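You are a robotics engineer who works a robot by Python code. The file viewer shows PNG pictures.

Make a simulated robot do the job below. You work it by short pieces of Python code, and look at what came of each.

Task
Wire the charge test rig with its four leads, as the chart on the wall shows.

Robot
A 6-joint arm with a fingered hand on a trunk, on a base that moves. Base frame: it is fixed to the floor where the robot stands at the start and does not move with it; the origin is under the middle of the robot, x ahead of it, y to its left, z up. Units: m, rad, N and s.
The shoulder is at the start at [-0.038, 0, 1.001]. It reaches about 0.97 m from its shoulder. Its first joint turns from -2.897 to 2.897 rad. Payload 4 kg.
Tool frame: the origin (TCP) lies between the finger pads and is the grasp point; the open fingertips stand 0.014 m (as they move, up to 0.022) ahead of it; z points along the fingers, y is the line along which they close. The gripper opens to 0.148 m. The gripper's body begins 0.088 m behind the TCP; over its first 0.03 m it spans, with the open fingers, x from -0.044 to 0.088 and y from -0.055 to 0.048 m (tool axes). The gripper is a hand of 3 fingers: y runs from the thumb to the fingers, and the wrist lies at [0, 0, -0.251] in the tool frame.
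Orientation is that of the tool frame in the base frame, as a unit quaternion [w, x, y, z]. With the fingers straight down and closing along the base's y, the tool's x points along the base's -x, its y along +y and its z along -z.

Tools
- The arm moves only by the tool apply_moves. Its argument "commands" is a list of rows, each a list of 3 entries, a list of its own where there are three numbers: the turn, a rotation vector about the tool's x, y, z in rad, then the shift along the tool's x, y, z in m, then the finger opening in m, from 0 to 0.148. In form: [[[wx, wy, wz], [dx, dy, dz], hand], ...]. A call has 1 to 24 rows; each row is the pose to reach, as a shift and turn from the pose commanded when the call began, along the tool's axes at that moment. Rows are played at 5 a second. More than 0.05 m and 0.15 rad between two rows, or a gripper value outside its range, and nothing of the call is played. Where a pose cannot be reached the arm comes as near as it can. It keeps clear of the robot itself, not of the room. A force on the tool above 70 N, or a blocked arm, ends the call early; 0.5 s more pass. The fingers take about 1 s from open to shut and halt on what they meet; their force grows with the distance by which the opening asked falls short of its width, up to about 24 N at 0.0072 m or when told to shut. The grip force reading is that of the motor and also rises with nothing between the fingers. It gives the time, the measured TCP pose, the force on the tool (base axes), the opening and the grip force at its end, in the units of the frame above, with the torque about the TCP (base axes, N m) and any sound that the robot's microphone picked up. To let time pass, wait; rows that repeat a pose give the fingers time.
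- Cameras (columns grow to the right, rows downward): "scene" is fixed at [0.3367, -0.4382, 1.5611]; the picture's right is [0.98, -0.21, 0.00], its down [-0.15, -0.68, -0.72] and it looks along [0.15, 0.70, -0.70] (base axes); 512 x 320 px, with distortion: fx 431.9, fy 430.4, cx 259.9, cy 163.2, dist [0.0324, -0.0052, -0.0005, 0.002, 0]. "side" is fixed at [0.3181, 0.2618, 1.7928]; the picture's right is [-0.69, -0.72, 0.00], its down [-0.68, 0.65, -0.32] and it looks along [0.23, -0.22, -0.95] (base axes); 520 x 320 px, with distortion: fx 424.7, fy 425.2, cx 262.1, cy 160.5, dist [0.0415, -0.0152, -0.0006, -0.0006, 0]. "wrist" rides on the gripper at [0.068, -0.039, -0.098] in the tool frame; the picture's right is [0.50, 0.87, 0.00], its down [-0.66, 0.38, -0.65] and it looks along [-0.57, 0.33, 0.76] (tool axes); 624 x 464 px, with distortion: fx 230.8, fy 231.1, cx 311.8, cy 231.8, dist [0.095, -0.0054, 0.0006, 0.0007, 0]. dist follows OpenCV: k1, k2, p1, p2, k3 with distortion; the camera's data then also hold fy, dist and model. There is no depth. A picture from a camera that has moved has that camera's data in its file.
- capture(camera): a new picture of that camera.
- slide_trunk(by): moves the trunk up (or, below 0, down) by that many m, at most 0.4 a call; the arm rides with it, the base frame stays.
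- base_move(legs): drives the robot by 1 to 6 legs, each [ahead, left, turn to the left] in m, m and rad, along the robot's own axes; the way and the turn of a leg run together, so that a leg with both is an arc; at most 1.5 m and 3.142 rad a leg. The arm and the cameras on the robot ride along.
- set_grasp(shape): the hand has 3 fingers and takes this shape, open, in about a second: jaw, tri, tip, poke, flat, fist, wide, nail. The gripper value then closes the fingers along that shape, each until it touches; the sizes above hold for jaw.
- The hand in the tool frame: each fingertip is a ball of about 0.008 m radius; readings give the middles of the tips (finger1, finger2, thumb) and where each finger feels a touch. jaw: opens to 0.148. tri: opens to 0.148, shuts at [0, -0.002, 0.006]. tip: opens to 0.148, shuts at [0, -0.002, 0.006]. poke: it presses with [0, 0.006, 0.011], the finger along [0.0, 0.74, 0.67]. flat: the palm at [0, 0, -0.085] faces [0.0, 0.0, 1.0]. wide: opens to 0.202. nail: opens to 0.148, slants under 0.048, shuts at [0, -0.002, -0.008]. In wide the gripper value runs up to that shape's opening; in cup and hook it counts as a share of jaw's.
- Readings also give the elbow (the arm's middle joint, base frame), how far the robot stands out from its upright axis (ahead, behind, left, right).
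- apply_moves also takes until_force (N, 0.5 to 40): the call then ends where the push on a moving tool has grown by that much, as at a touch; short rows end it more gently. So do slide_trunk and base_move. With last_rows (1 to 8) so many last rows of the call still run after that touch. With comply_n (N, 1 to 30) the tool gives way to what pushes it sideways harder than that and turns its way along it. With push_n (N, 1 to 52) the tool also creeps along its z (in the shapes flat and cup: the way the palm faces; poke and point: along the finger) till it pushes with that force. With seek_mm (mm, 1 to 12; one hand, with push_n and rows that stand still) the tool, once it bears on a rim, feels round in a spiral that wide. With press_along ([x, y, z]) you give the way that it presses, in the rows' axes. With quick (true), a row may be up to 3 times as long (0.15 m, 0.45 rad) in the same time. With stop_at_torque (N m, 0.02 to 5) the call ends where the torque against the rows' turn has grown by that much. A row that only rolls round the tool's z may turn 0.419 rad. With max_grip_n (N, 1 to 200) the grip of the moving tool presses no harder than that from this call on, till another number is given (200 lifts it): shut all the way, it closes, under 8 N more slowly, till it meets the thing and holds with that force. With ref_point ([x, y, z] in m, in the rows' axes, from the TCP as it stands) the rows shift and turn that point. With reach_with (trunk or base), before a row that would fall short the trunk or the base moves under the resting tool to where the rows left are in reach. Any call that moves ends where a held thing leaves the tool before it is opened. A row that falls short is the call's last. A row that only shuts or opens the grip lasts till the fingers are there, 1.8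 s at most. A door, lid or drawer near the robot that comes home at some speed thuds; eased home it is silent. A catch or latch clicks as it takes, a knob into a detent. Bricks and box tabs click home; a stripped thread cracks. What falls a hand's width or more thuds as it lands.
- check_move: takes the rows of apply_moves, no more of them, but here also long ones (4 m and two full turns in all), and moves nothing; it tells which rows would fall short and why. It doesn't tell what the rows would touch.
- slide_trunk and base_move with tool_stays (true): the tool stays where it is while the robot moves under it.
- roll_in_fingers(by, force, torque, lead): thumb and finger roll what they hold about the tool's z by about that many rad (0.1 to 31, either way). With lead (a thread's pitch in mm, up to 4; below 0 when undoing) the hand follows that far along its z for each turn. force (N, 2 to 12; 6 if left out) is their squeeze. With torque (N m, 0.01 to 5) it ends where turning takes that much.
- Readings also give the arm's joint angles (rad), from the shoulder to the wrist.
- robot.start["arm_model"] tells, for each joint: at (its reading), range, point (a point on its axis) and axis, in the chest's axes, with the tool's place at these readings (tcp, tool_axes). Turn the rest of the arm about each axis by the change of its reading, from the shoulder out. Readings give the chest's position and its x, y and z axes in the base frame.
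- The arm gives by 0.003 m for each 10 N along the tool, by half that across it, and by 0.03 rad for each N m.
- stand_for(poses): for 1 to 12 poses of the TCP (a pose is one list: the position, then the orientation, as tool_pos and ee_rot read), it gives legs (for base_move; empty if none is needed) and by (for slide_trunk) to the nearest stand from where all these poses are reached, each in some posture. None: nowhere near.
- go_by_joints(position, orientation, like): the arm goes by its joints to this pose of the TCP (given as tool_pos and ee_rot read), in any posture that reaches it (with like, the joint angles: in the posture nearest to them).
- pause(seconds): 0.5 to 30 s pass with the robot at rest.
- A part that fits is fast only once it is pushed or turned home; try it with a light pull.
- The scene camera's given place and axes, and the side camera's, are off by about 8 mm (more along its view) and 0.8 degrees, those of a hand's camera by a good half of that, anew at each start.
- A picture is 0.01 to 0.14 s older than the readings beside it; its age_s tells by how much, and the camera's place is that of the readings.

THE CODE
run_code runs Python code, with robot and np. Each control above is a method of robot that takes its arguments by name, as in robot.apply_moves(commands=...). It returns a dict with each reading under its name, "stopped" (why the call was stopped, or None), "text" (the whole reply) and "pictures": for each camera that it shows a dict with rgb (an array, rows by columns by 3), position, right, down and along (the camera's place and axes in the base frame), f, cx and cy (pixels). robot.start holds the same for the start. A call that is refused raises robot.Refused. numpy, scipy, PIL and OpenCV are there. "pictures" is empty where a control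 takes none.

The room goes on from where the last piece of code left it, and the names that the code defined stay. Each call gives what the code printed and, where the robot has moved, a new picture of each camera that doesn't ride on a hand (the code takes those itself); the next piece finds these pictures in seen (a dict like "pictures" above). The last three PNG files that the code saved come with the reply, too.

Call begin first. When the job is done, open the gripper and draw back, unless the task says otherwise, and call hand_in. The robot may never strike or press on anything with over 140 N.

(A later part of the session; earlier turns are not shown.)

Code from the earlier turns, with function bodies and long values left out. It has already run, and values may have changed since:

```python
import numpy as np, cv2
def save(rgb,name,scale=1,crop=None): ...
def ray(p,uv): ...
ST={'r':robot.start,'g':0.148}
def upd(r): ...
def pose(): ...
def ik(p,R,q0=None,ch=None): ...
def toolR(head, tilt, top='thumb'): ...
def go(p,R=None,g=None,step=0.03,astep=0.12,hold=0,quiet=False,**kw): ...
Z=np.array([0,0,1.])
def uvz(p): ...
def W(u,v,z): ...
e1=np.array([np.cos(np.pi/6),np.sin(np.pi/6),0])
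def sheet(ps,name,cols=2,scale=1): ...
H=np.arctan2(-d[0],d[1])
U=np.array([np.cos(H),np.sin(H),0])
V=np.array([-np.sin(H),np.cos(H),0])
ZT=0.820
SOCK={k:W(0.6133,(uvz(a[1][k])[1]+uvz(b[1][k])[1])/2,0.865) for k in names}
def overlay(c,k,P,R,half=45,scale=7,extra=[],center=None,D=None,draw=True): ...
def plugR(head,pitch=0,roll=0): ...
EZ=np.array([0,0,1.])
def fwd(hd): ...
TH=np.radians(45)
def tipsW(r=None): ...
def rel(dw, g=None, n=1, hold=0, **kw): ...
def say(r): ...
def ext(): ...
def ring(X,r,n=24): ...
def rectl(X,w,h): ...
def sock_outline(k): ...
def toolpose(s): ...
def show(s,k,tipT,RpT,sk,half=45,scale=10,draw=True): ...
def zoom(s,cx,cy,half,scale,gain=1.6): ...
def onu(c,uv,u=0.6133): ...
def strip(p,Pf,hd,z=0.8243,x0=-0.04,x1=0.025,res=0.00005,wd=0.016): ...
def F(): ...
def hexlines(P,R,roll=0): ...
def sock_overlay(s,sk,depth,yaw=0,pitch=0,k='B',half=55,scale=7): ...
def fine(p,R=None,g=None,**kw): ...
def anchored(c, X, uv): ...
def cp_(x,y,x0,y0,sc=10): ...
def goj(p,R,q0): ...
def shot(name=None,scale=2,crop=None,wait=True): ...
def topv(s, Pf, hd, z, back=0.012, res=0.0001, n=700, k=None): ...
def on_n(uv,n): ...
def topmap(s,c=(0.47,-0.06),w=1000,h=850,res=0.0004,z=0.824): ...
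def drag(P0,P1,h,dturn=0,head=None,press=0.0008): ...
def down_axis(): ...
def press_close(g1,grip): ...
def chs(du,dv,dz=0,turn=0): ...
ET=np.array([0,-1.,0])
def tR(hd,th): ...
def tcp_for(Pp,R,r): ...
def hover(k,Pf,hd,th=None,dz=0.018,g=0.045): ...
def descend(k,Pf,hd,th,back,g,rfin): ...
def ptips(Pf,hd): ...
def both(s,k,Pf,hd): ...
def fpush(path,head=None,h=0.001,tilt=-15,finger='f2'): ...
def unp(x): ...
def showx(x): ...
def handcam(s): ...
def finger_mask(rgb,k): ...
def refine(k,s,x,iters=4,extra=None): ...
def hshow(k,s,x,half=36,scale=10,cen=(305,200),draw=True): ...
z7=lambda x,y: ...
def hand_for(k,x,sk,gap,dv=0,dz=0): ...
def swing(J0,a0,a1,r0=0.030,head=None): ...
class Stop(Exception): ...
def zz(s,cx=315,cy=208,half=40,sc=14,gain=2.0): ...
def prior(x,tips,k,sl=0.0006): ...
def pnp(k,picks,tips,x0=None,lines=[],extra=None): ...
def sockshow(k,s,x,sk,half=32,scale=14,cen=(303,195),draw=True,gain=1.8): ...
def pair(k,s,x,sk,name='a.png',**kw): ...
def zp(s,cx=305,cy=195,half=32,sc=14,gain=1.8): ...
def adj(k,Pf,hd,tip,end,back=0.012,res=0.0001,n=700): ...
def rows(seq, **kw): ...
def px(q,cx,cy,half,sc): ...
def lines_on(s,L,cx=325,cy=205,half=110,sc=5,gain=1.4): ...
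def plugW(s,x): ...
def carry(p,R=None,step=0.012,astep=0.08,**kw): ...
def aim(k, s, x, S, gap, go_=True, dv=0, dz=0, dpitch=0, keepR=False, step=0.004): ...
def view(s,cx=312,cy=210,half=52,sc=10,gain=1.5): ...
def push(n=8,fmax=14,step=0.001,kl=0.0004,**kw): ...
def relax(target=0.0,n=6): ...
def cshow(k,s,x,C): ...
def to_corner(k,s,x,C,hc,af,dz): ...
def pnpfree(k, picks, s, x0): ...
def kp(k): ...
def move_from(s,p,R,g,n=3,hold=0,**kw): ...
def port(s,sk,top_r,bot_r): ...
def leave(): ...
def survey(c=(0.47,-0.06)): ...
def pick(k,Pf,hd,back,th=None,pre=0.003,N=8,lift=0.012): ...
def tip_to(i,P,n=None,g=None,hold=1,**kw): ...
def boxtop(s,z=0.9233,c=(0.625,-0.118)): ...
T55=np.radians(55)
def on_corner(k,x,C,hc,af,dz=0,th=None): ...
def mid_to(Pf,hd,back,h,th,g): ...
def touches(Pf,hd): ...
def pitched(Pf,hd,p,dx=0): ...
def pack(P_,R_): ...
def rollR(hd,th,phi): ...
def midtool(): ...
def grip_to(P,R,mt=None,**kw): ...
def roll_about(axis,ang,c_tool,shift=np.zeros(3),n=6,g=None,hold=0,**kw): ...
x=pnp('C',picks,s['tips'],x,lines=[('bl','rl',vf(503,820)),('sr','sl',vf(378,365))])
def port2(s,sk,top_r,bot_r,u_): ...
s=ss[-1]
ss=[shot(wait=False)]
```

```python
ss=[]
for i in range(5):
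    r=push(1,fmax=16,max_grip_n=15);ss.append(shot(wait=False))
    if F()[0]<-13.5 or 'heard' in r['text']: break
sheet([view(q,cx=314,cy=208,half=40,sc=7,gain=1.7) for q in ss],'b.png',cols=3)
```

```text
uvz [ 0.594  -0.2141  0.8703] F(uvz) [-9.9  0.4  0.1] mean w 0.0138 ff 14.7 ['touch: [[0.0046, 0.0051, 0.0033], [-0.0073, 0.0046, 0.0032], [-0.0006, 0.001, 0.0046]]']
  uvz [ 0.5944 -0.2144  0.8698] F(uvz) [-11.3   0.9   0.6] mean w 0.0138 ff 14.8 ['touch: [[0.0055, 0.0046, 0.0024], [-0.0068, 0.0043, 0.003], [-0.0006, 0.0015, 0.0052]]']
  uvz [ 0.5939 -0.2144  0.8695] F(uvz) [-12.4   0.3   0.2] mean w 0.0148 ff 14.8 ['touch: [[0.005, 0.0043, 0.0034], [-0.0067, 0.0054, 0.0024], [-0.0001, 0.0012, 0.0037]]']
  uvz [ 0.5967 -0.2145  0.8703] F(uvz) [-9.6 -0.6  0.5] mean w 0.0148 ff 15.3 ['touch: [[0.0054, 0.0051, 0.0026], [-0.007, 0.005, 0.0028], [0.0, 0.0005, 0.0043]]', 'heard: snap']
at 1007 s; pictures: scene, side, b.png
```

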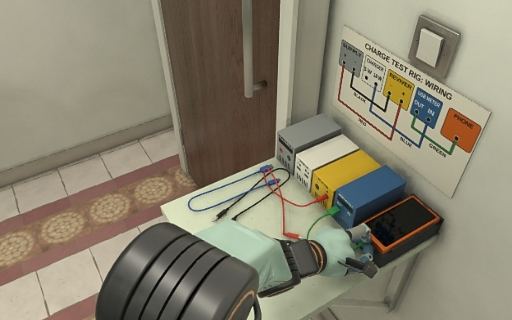

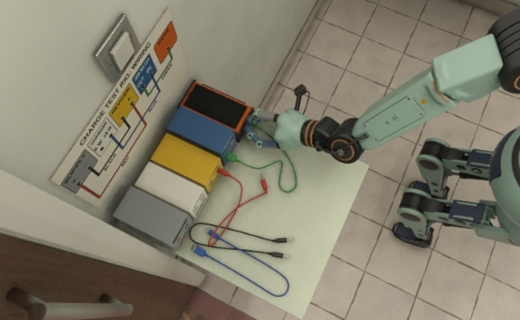

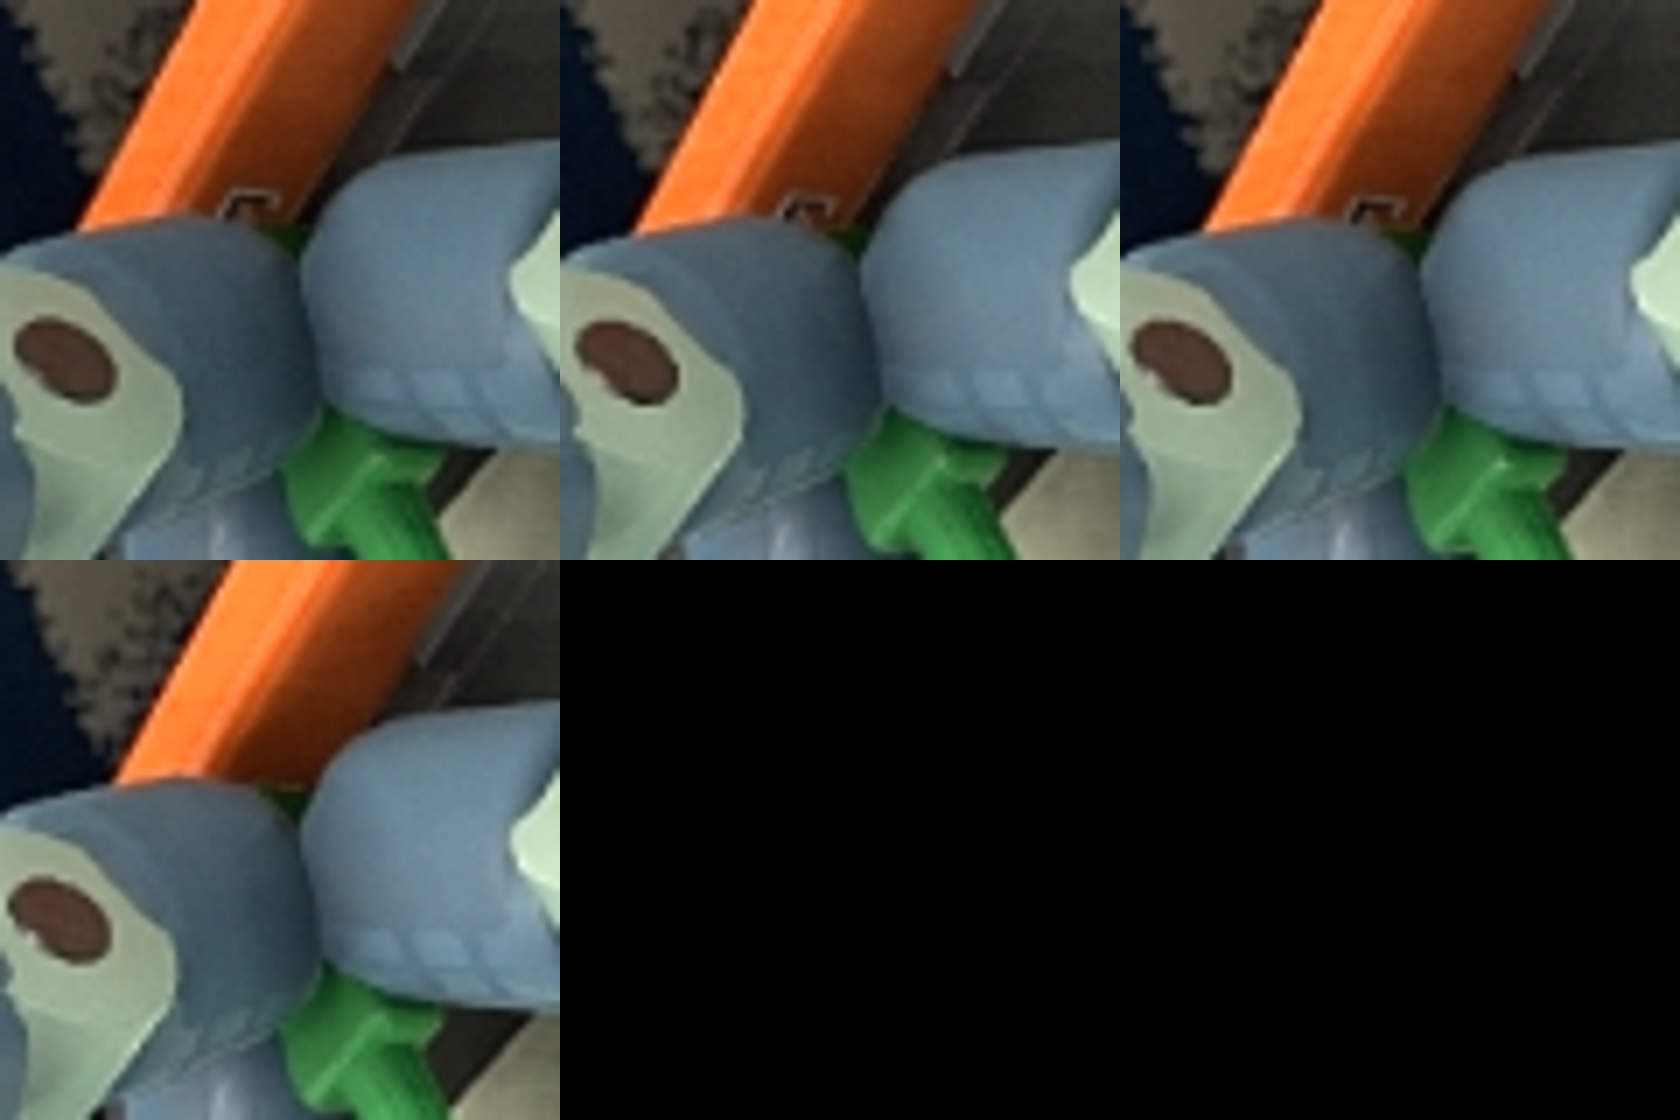

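```python
push(4,fmax=13)
relax(2.0,n=10);print('pull',F());sp=shot(wait=False);relax(0)
rows([(-U*0.0005,0.018),(-U*0.001,0.026),(-U*0.001+Z*0.002,0.030),(-U*0.001+Z*0.002,0.030)])
s1=shot(wait=False)
rel(Z*0.022-U*0.002,n=4)
s=shot()
sheet([view(q,cx=320,cy=208,half=55,sc=7,gain=1.7) for q in (s1,s)],'a.png')
```

```text
uvz [ 0.5969 -0.2143  0.8704] F(uvz) [-11.4  -1.2   1. ] mean w 0.0143 ff 15.0 ['touch: [[0.0047, 0.0054, 0.0037], [-0.0075, 0.0047, 0.0026], [0.0002, 0.0014, 0.0048]]']
  uvz [ 0.5964 -0.2152  0.8698] F(uvz) [-12.2   0.4   0.9] mean w 0.0143 ff 15.0 ['touch: [[0.0055, 0.0046, 0.0028], [-0.0068, 0.005, 0.0027], [0.0, 0.0014, 0.0037]]']
  uvz [ 0.5968 -0.215   0.8698] F(uvz) [-13.3  -0.4   1. ] mean w 0.0147 ff 14.6 ['touch: [[0.0052, 0.0054, 0.0039], [-0.0071, 0.0048, 0.0028], [-0.0004, 0.002, 0.0041]]']
  uvz [ 0.5967 -0.2152  0.8703] F(uvz) [-11.4  -0.2   0.1] mean w 0.0147 ff 15.3 ['touch: [[0.0047, 0.0053, 0.0029], [-0.0068, 0.0044, 0.0025], [0.0008, 0.0015, 0.0043]]']
  uvz [ 0.5961 -0.2152  0.8701] F(uvz) [-7.2  0.1  0.8] mean w 0.0141 ff 15.2 ['touch: [[0.0052, 0.0052, 0.0032], [-0.0069, 0.005, 0.0032], [0.0009, 0.0007, 0.0051]]']
  uvz [ 0.5962 -0.2152  0.871 ] F(uvz) [-3.1  1.  -0.5] mean w 0.015 ff 14.4 ['touch: [[0.0052, 0.0051, 0.003], [-0.0066, 0.0049, 0.0029], [-0.0003, 0.0015, 0.0037]]']
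  uvz [ 0.5961 -0.2152  0.8702] F(uvz) [ 0.4 -0.4  0.8] mean w 0.0157 ff 14.8 ['touch: [[0.0046, 0.0044, 0.0024], [-0.0071, 0.0041, 0.0025], [0.0001, -0.0009, 0.0046]]']
  uvz [ 0.5961 -0.2152  0.8702] F(uvz) [ 0.8 -0.1  0.8] mean w 0.0148 ff 14.7 ['touch: [[0.0048, 0.0049, 0.0027], [-0.0071, 0.0035, 0.0028], [0.0, 0.0007, 0.0045]]']
  uvz [ 0.5946 -0.2143  0.8711] F(uvz) [ 1.6 -0.3  0.5] mean w 0.0144 ff 15.6 ['touch: [[0.0048, 0.0056, 0.0033], [-0.007, 0.0041, 0.0027], [0.0, 0.0005, 0.0043]]']
pull [ 1.6075 -0.257   0.51  ]
  uvz [ 0.5946 -0.2145  0.8708] F(uvz) [ 0.3 -0.1 -0.2] mean w 0.014 ff 15.2 ['touch: [[0.0052, 0.0054, 0.0025], [-0.0066, 0.004, 0.0026], [0.0002, 0.001, 0.005]]']
  uvz [ 0.5928 -0.214   0.8722] F(uvz) [-0.6  0.2  0. ]  w 0.0302 ff 0.1 []
   tips [[19.5, 10.7, 6.4], [-19.4, 10.9, 5.8], [0.9, -22.7, 6.8]]
  uvz [ 0.5929 -0.2137  0.8941] F(uvz) [-0.1  0.3  0.1]  w 0.0302 ff 0.1 []
at 1022 s; pictures: scene, side, a.png
```

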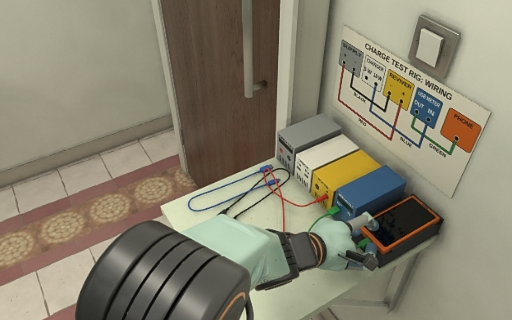

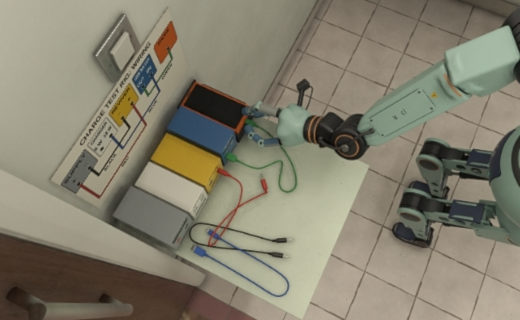

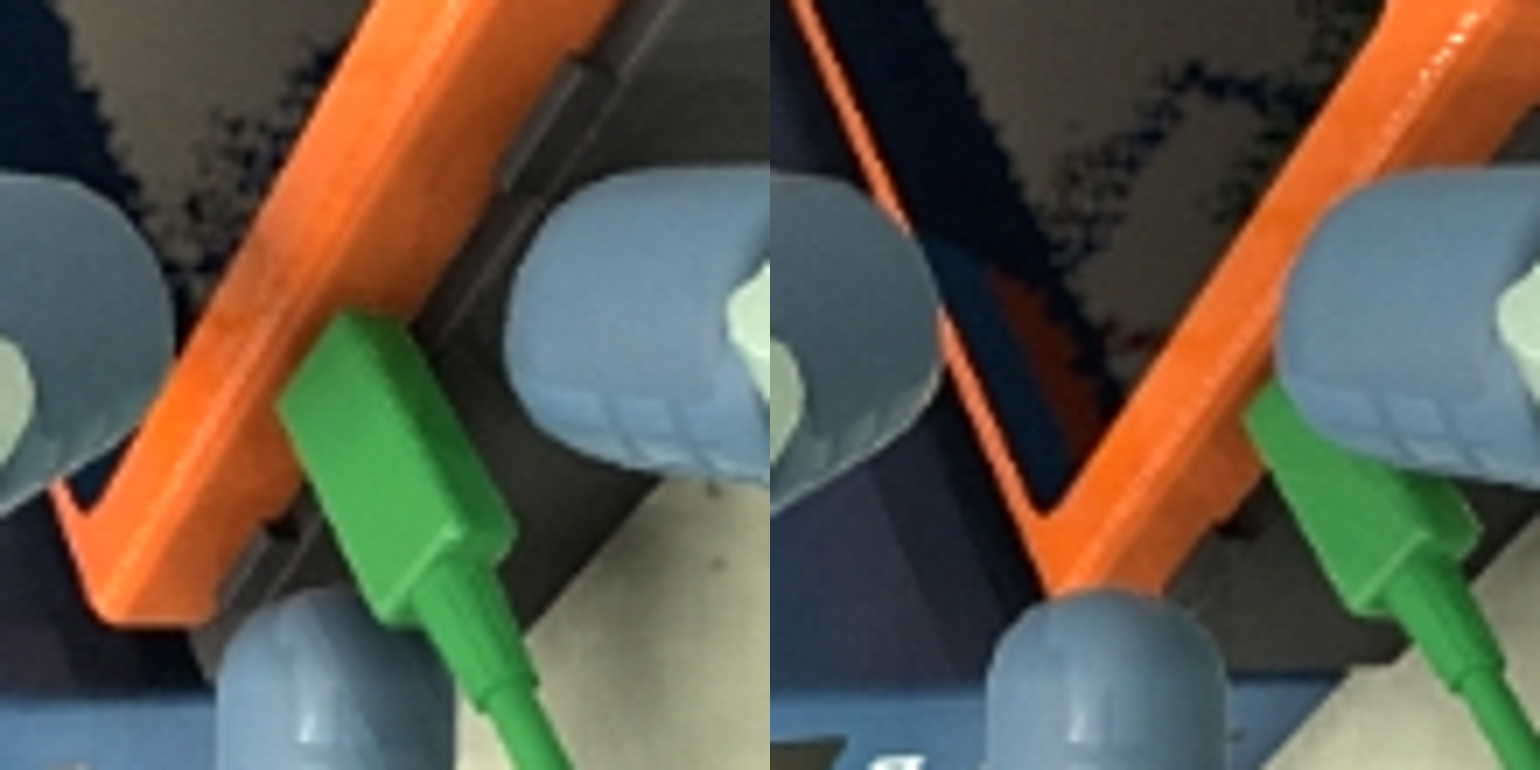

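```python
leave();sv=survey();save(sv['rgb'],'b.png',2)
```

```text
uvz [ 0.5814 -0.2141  0.9261] F(uvz) [ 0.3  0.4 -0.1]  w 0.0303 ff 0.1 []
at 1029 s; pictures: scene, side, a.png, b.png
```

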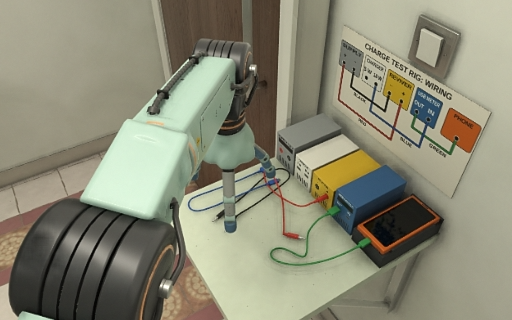

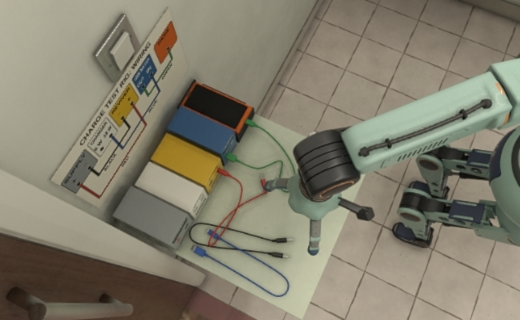

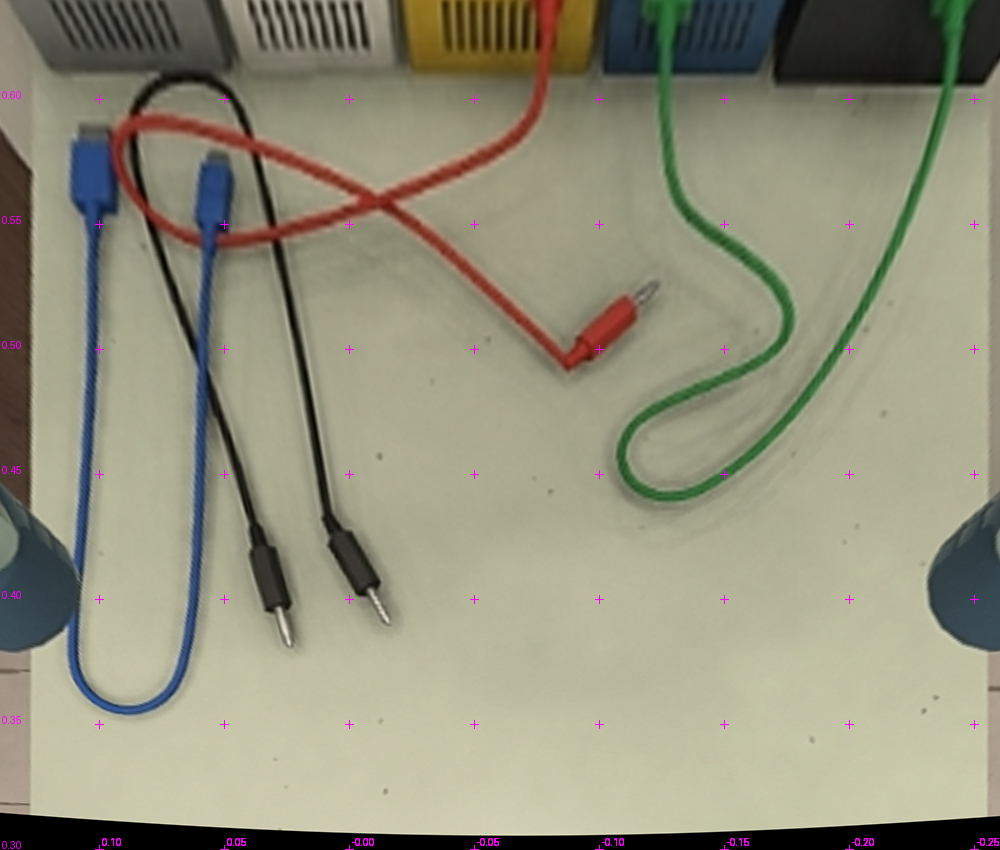

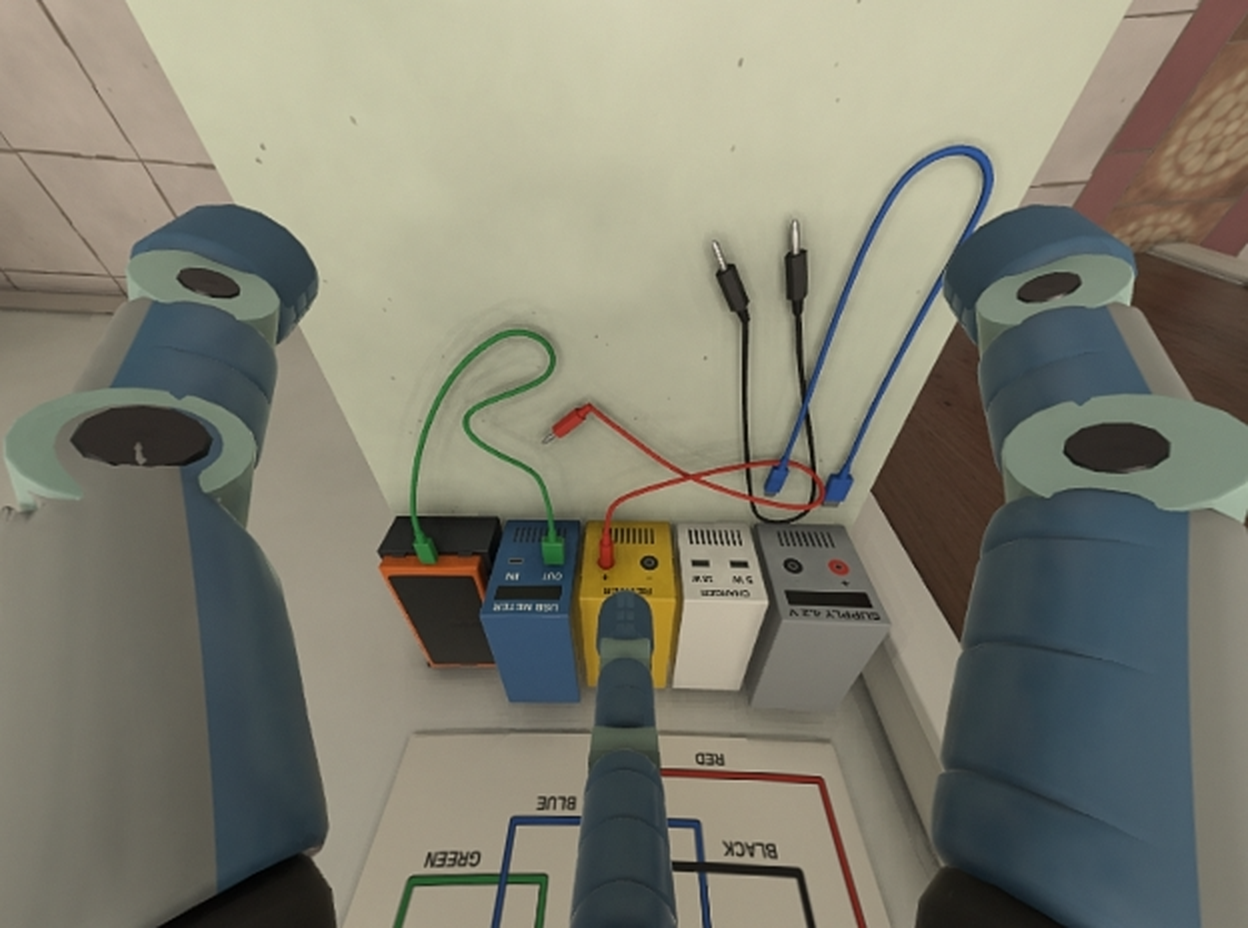

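```python
sc_,sd_=seen['scene'],seen['side']
def tri2(c1,q1,c2,q2):
    o1,d1=ray(c1,q1);o2,d2=ray(c2,q2);t=np.linalg.lstsq(np.c_[d1,-d2],o2-o1,rcond=None)[0];a,b=o1+d1*t[0],o2+d2*t[1];return (a+b)/2,np.linalg.norm(a-b)
try:
    P,e=tri2(sc_,(266,85),sd_,(106,298));print('handle post',uvz(P),e)
    P,e=tri2(sc_,(251,89),sd_,(128,305));print('handle bar',uvz(P),e)
except Exception as e: print(e)
go(W(0.42,-0.15,1.0),tR(H-np.radians(60),np.radians(10)),g=0.045,quiet=True)
r=upd(robot.base_move(legs=[[0,0.16,0]]));say(r);print(r['robot x, y, heading'])
q0=np.array([0,0.45,0,1.9,-1.6,0.6,-1.0])
for nm,p,R in [('left edge',W(0.5,0.128,0.832),rollR(H,T55,-np.radians(22))),('left flat',W(0.5,0.12,0.835),tR(H,T55)),
    ('front edge',W(0.302,-0.08,0.832),rollR(H-np.radians(90),T55,np.radians(22))),('front flat',W(0.31,-0.08,0.835),tR(H-np.radians(90),T55)),('front flat -100',W(0.31,-0.02,0.835),tR(H-np.radians(100),T55)),
    ('black pick',W(0.41,0.0,0.835),tR(H-np.radians(150),TH)),('black pick',W(0.41,0.0,0.835),tR(H-np.radians(130),TH)),('r1',W(0.50,-0.10,0.835),tR(H-np.radians(53),TH)),
    ('IN60',SOCK['IN']-U*0.02+Z*0.01,tR(H,np.radians(60))),('S+',SOCK['S+']-U*0.02+Z*0.01,tR(H,np.radians(60)))]:
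    q,e=ik(p,R,q0=q0);print('  ',nm,q[[0,1,3,4,5,6]].round(2),round(e,4))
go(W(0.50,0.0,0.93),tR(H-np.radians(30),np.radians(25)),g=0.10,quiet=True)
s=shot();save(s['rgb'],'a.png',2);save(topmap(s,c=(0.53,0.0),res=0.0003),'b.png')
```

```text
handle post [0.665  0.2544 0.9413] 0.012017150478994775
handle bar [0.6171 0.2459 0.9519] 0.00959668276641541
  uvz [0.4183 0.0078 0.9995] F(uvz) [ 0.5 -0.5  0.7]  w 0.0451 ff 0.0 []
[0.0714, -0.319, 0.353]
   left edge [-0.93  0.94  1.26 -1.47  1.03 -1.46] 0.0
   left flat [-0.86  0.79  1.51 -1.7   0.78 -0.94] 0.0
   front edge [-0.93  0.78  1.61 -0.83  1.54  0.06] 0.0
   front flat [-0.85  0.82  1.44 -0.67  1.63 -0.39] 0.0
   front flat -100 [-0.87  0.99  1.07 -0.54  1.86 -0.36] 0.0
   black pick [-0.57  1.15  0.52 -0.05  2.01  0.08] 0.039
   black pick [-0.66  1.17  0.51 -0.28  2.01 -0.21] 0.0338
   r1 [-0.66  0.74  1.43 -1.04  1.14 -0.93] 0.0
   IN60 [-0.36  0.53  1.89 -2.49  0.59 -0.44] 0.0
   S+ [-0.75  0.84  1.3  -1.71  0.71 -1.09] 0.0
at 1035 s; pictures: scene, side, a.png, b.png
```

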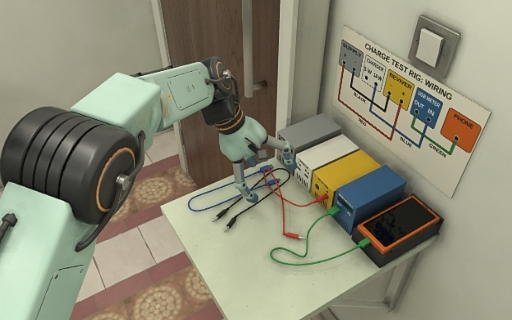

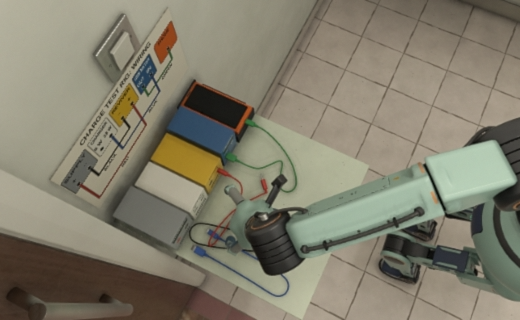

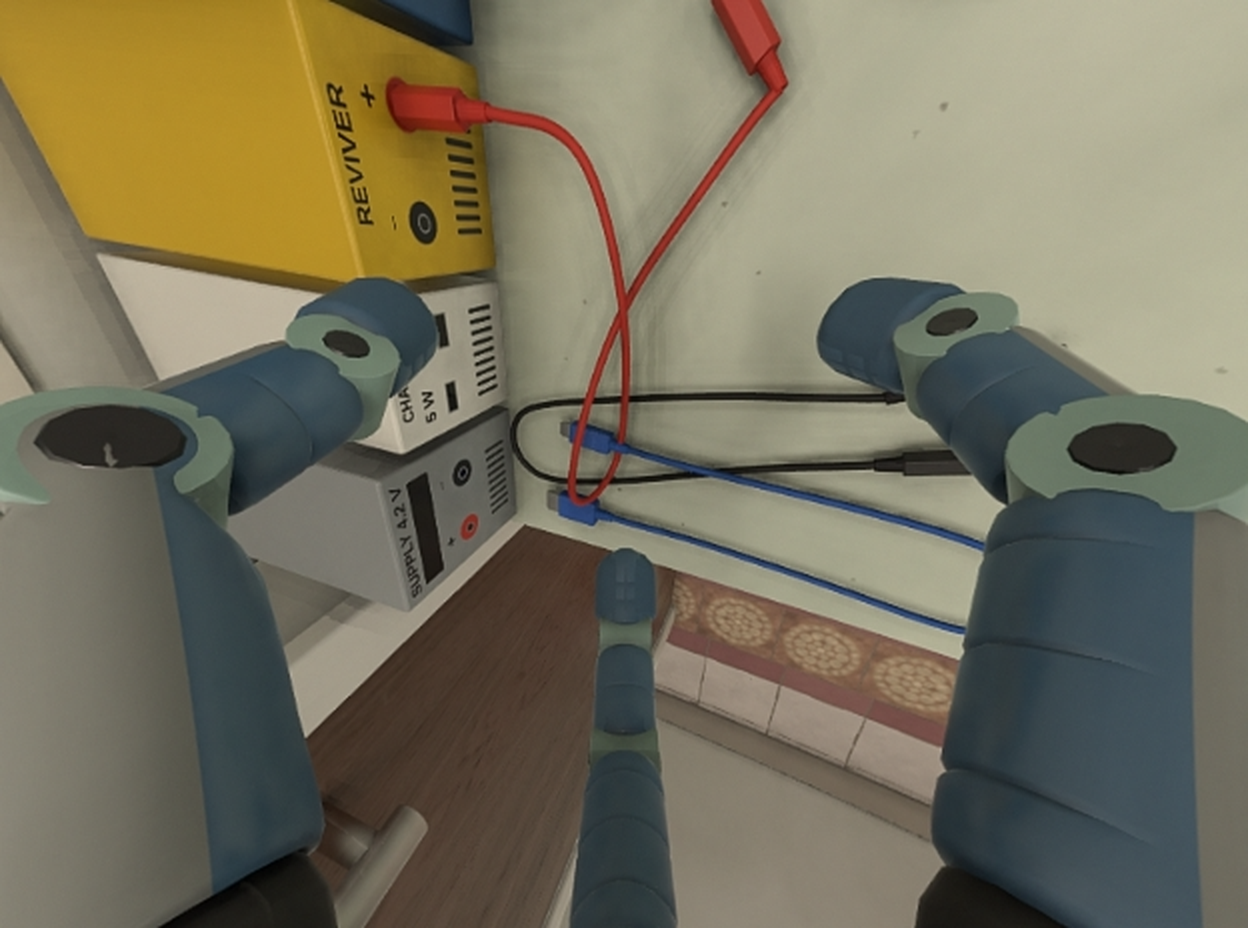

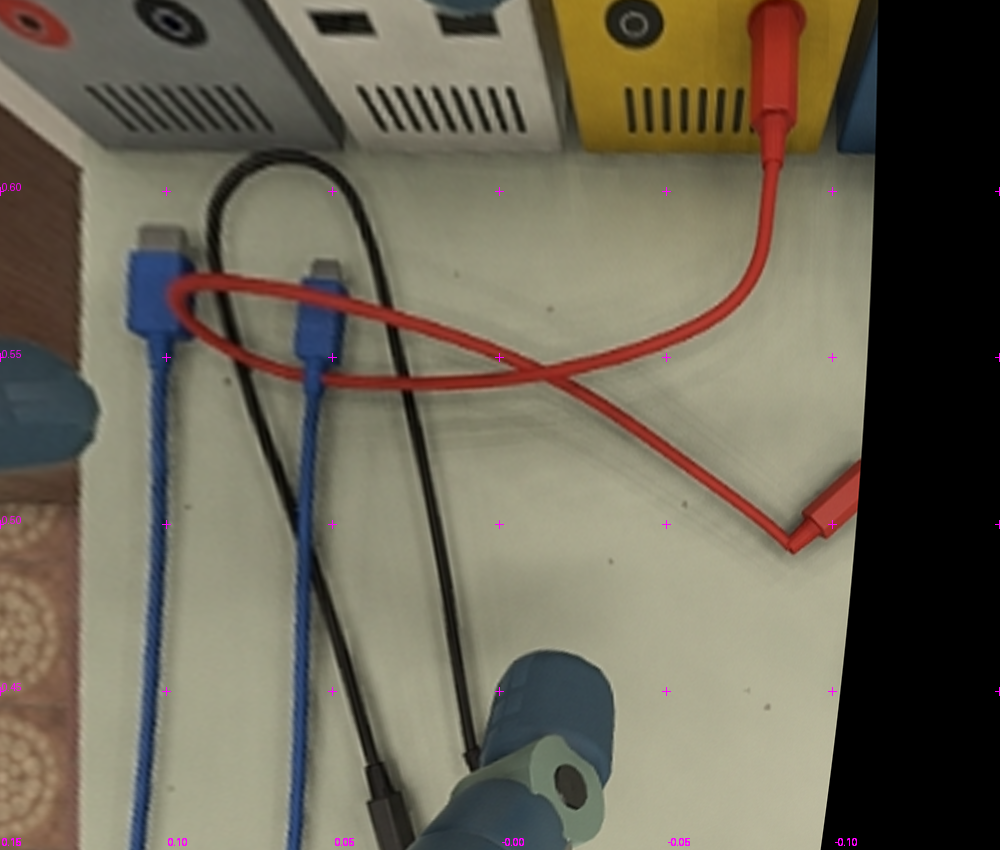

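```python
def fpress(path,head=None,z0=0.0035,N=1.5,tilt=-15,finger='thumb',look=False):
    e={'f1':e1,'f2':np.array([-e1[0],e1[1],0]),'thumb':ET}[finger]
    R=toolR(H if head is None else head,np.radians(tilt),finger);off=R@(0.082*e+0.006*EZ)
    P=[W(u,v,ZT+0.008+z0)-off for u,v in path];print(ik(P[0],R))
    go(P[0]+Z*0.06,R,g=0.148,quiet=True,hold=2);go(P[0]+Z*0.012,R,step=0.02,quiet=True);go(P[0]+Z*0.004,R,step=0.004,until_force=2.0,quiet=True)
    go(P[0]-Z*0.003,R,step=0.001,until_force=N,quiet=True);upd(robot.pause(seconds=0.5));say(ST['r']);print('   tips uvz',[(uvz(t)*1000).round(1).tolist() for t in tipsW()])
    if F()[2]<N*0.6: rel(-Z*0.0006,hold=3)
    s0=shot(wait=False)
    for a_,b_ in zip(P,P[1:]):
        r=rel(b_-a_,n=int(np.linalg.norm(b_-a_)/0.004)+1,until_force=6.0)
        if r['stopped']: break
    s1=shot(wait=False);rel(Z*0.04,n=3);return s0,s1
print(uvz(topmap.f(300,672,0.823)))
s0,s1=fpress([(0.455,0.060),(0.425,0.062)])
sheet([s0,s1],'a.png',scale=1.5)
```

```text
[0.4558 0.0598 0.823 ]
(array([-0.6517,  0.7472,  0.    ,  1.128 ,  0.0451,  1.3218, -2.4971]), 9.762100838071685e-10)
  ! ["stopped in row 7: the force on the tool changed by as much as was asked; the commanded pose now lies on the row's line, as far along as the tool got"]
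  uvz [0.378  0.0604 0.8579] F(uvz) [-0.2 -0.2  0.4] mean w 0.1465 ff 0.1 []
   tips uvz [[336.5, -10.8, 863.9], [337.5, 131.0, 863.6], [455.8, 60.0, 831.6]]
  uvz [0.378  0.0603 0.8576] F(uvz) [-0.5 -0.1  1.6] mean w 0.1472 ff 0.0 []
  uvz [0.3469 0.0631 0.8579] F(uvz) [ 0.5 -0.8  0.7]  w 0.1471 ff 0.0 []
  uvz [0.3485 0.0631 0.8981] F(uvz) [ 0.5 -0.1 -0.9]  w 0.1473 ff 0.0 []
at 1046 s; pictures: scene, side, a.png
```

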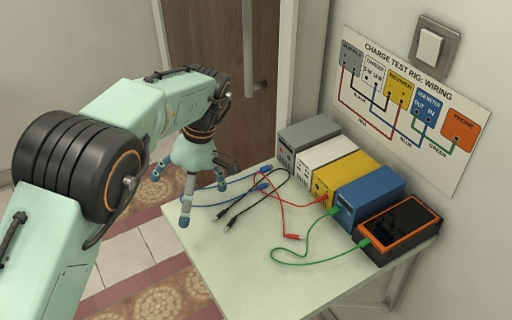

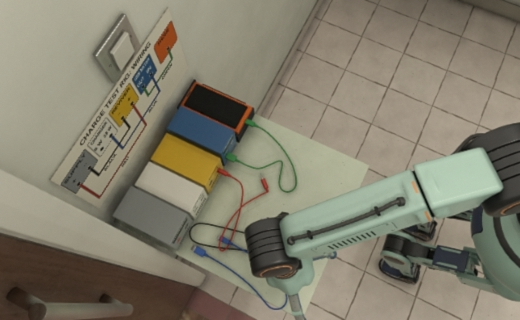

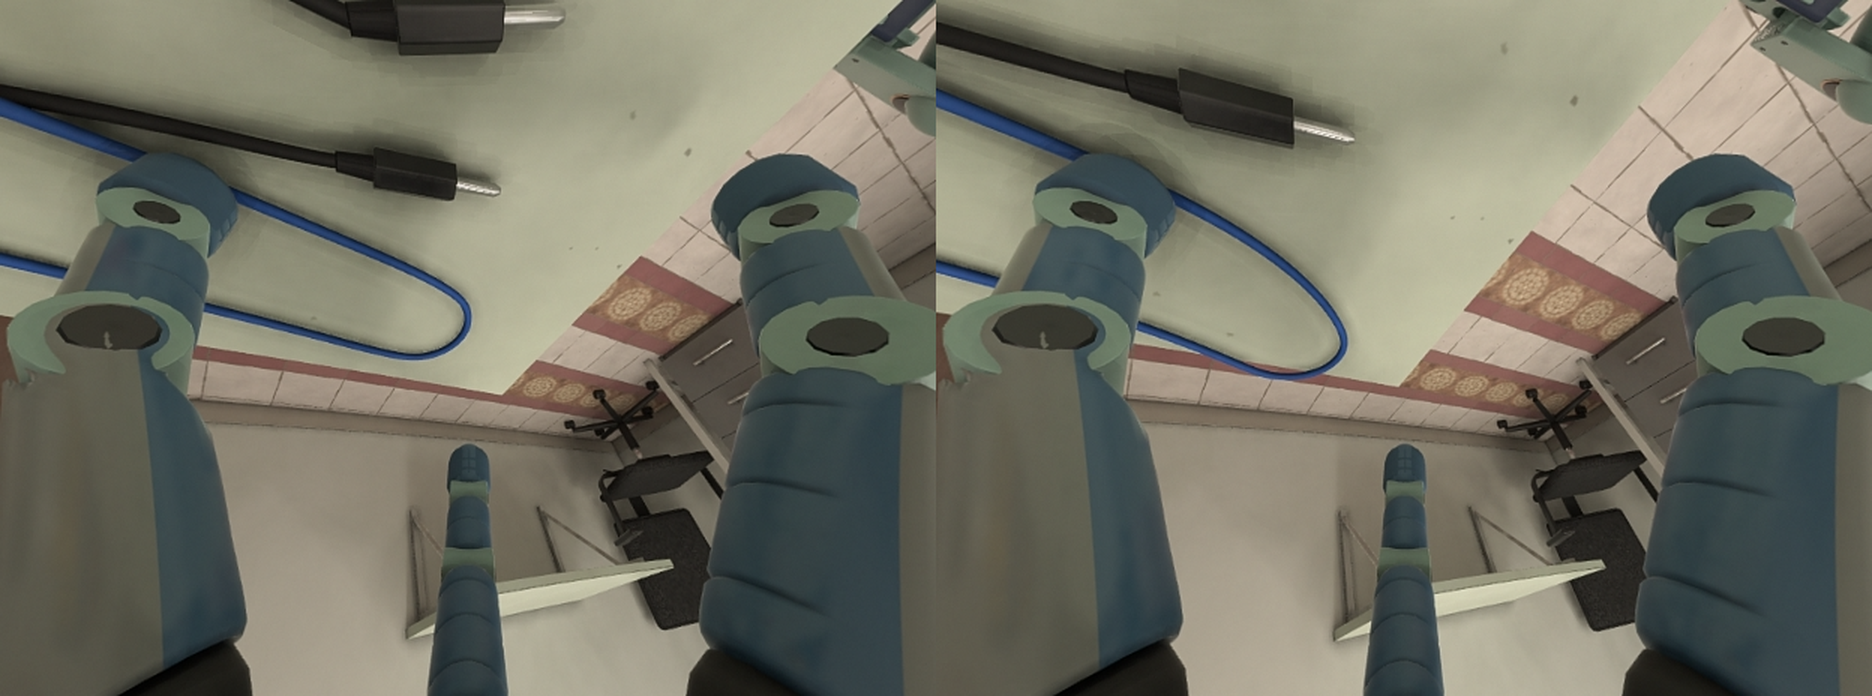

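```python
def look(u=0.45,v=0.03,z=0.95,c=(0.46,0.02),res=0.0004,name='a.png'):
    p,R=pose()
    if p[2]<z-0.01: go(p+Z*(z-p[2]),quiet=True)
    go(W(u,v,z),toolR(H-np.radians(60),np.radians(5)),g=0.148,quiet=True)
    s=shot();save(topmap(s,c=c,res=res),name);return s
s=look(0.44,0.03,0.95)
```

```text
at 1050 s; pictures: scene, side, a.png
```

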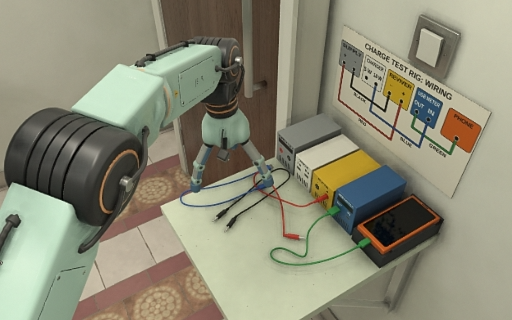

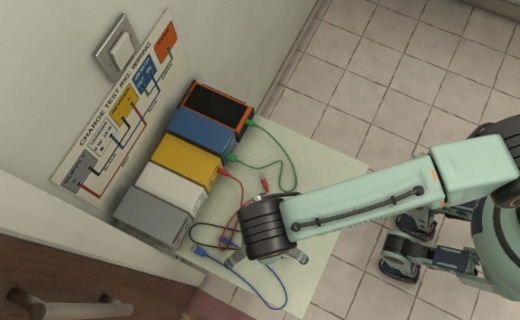

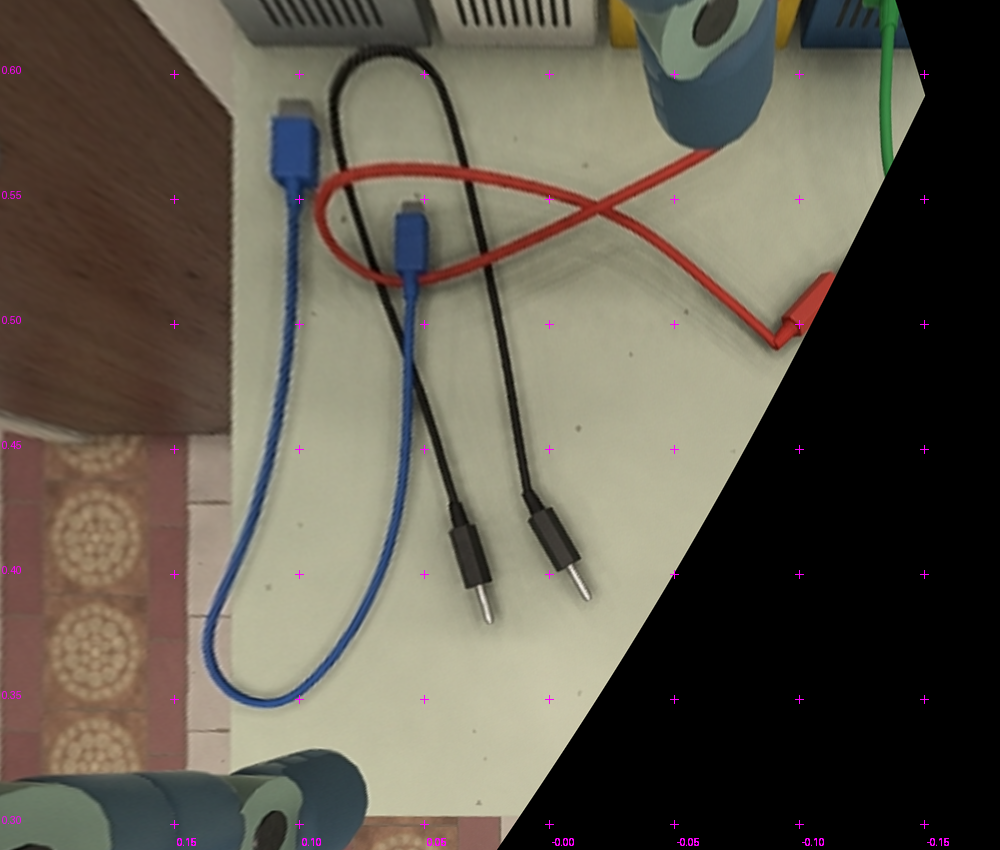

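```python
a_=topmap.f(413,203,0.824);b_=topmap.f(411,297,0.828)
d=a_-b_;hd=np.arctan2(d[1],d[0]);Pf=a_-fwd(hd)*0.006;Pf[2]=ZT+0.0033;print(uvz(Pf),np.degrees(hd-H))
sA=s
go(W(0.50,0.05,0.93),tR(hd,T55),g=0.05,quiet=True)
s=hover('C',Pf,hd,T55,dz=0.028,g=0.05)
save(s['rgb'],'a.png',2)
c=toolpose(s)[0];save(overlay(c,'C',Pf,plugR(hd),50,9),'b.png');print(overlay.o)
```

```text
[0.5426 0.0547 0.8233] -1.2188752351312786
[-0.798, 0.661, 0.0, 1.642, -1.735, 0.752, -0.925]
(297, 137, 9)
at 1055 s; pictures: scene, side, a.png, b.png
```

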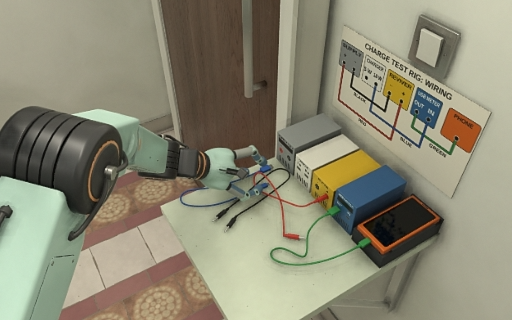

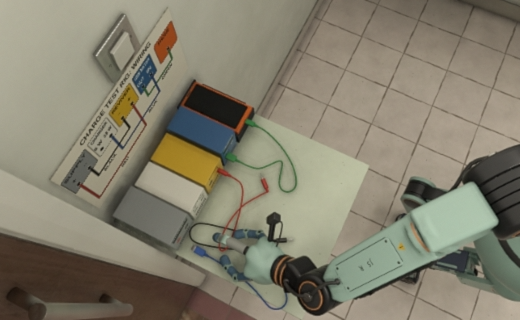

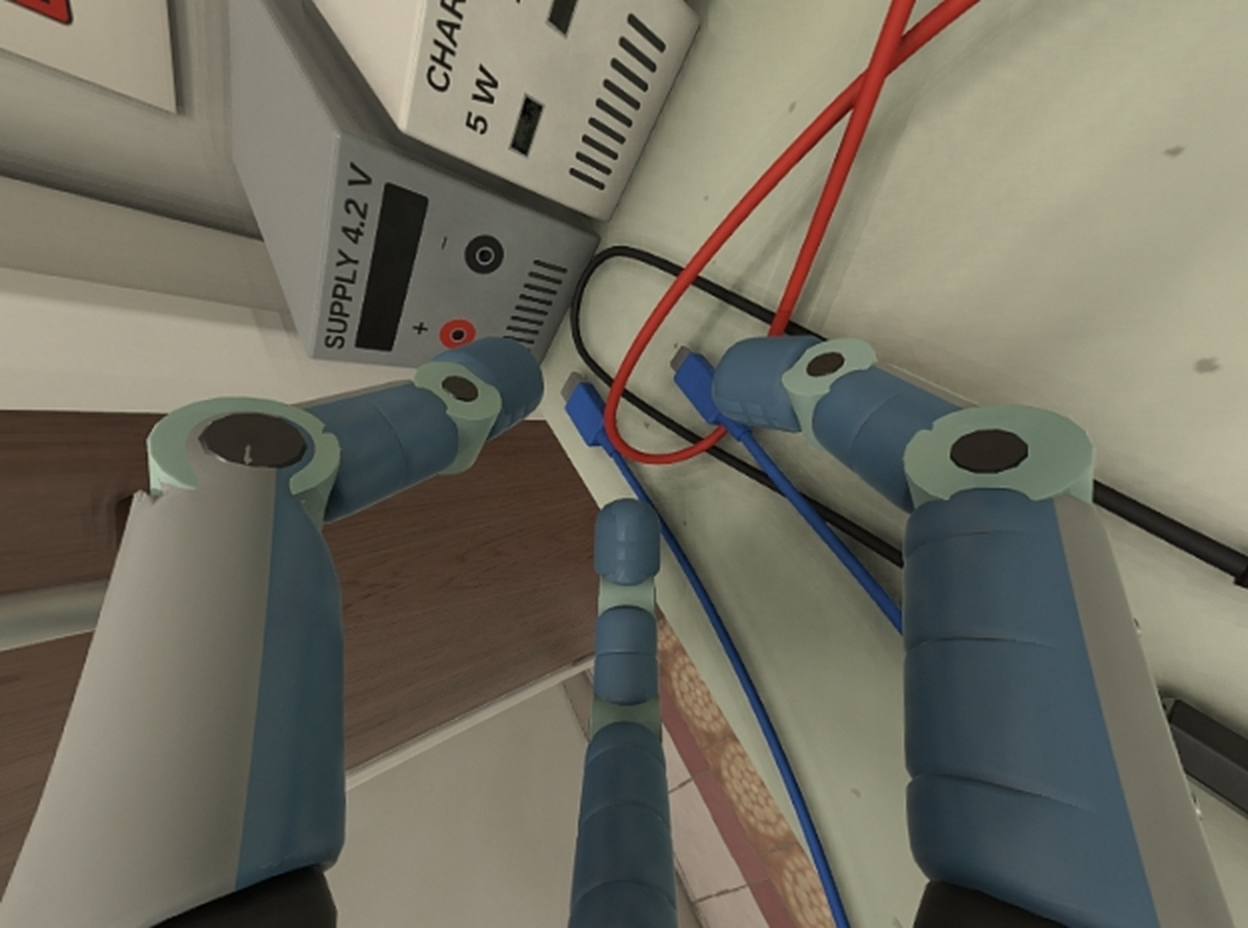

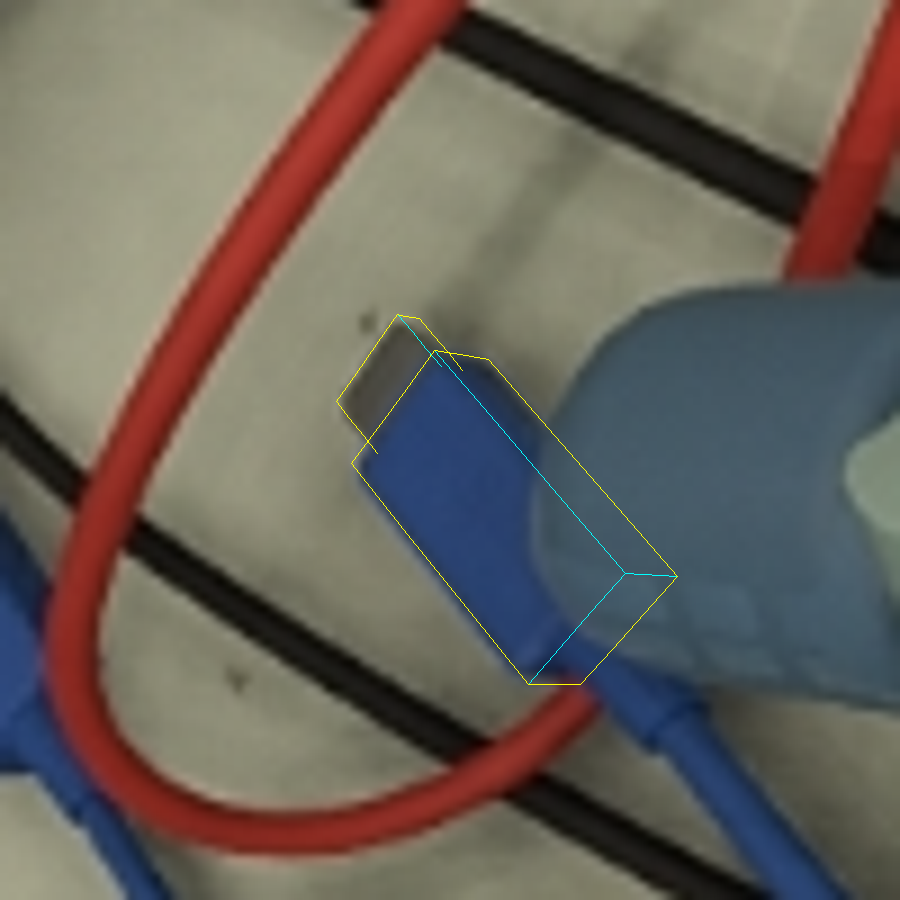

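```python
rel(Z*0.05-U*0.02,n=3)
s0,s1=fpress([(0.566,0.102),(0.545,0.117),(0.522,0.119)],z0=0.0076,N=1.5)
sheet([s0,s1],'b.png',scale=1.5)
s=look(0.44,0.03,0.95)
```

```text
uvz [0.4912 0.0627 0.9187] F(uvz) [-0.4  0.   0. ]  w 0.0503 ff 0.0 []
(array([-0.6069,  1.1888,  0.    ,  0.2112,  0.0426,  1.7331, -2.5213]), 0.031175540610424723)
  ! ['out of reach, approached as far as the arm can: row 10 (row 10: the arm is stretched; short by 0.004 m and 0.14 rad)']
  ! ['out of reach, approached as far as the arm can: row 1 (row 1: the arm is stretched; short by 0.015 m and 0.07 rad)']
  ! ['out of reach, approached as far as the arm can: row 2 (row 2: the arm is stretched; short by 0.004 m and 0.017 rad)']
  ! ['out of reach, approached as far as the arm can: row 9 (row 9: the arm is stretched; short by 0.004 m and 0.017 rad)']
  uvz [0.4833 0.0935 0.9104] F(uvz) [-0.1 -0.3  0.2] mean w 0.1472 ff 0.0 []
   tips uvz [[441.9, 23.3, 906.6], [442.4, 165.0, 907.7], [565.1, 92.6, 898.7]]
  uvz [0.4839 0.0925 0.9077] F(uvz) [ 0.1 -0.3 -0.1] mean w 0.1472 ff 0.0 []
  uvz [0.4632 0.1083 0.9074] F(uvz) [ 0.1  0.7 -0.6]  w 0.1472 ff 0.1 []
  uvz [0.4398 0.1099 0.909 ] F(uvz) [-0.   0.2  0.3]  w 0.1472 ff 0.0 []
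  uvz [0.4408 0.1101 0.9476] F(uvz) [-0.1 -0.1  0.9]  w 0.1472 ff 0.0 []
at 1070 s; pictures: scene, side, b.png, a.png
```

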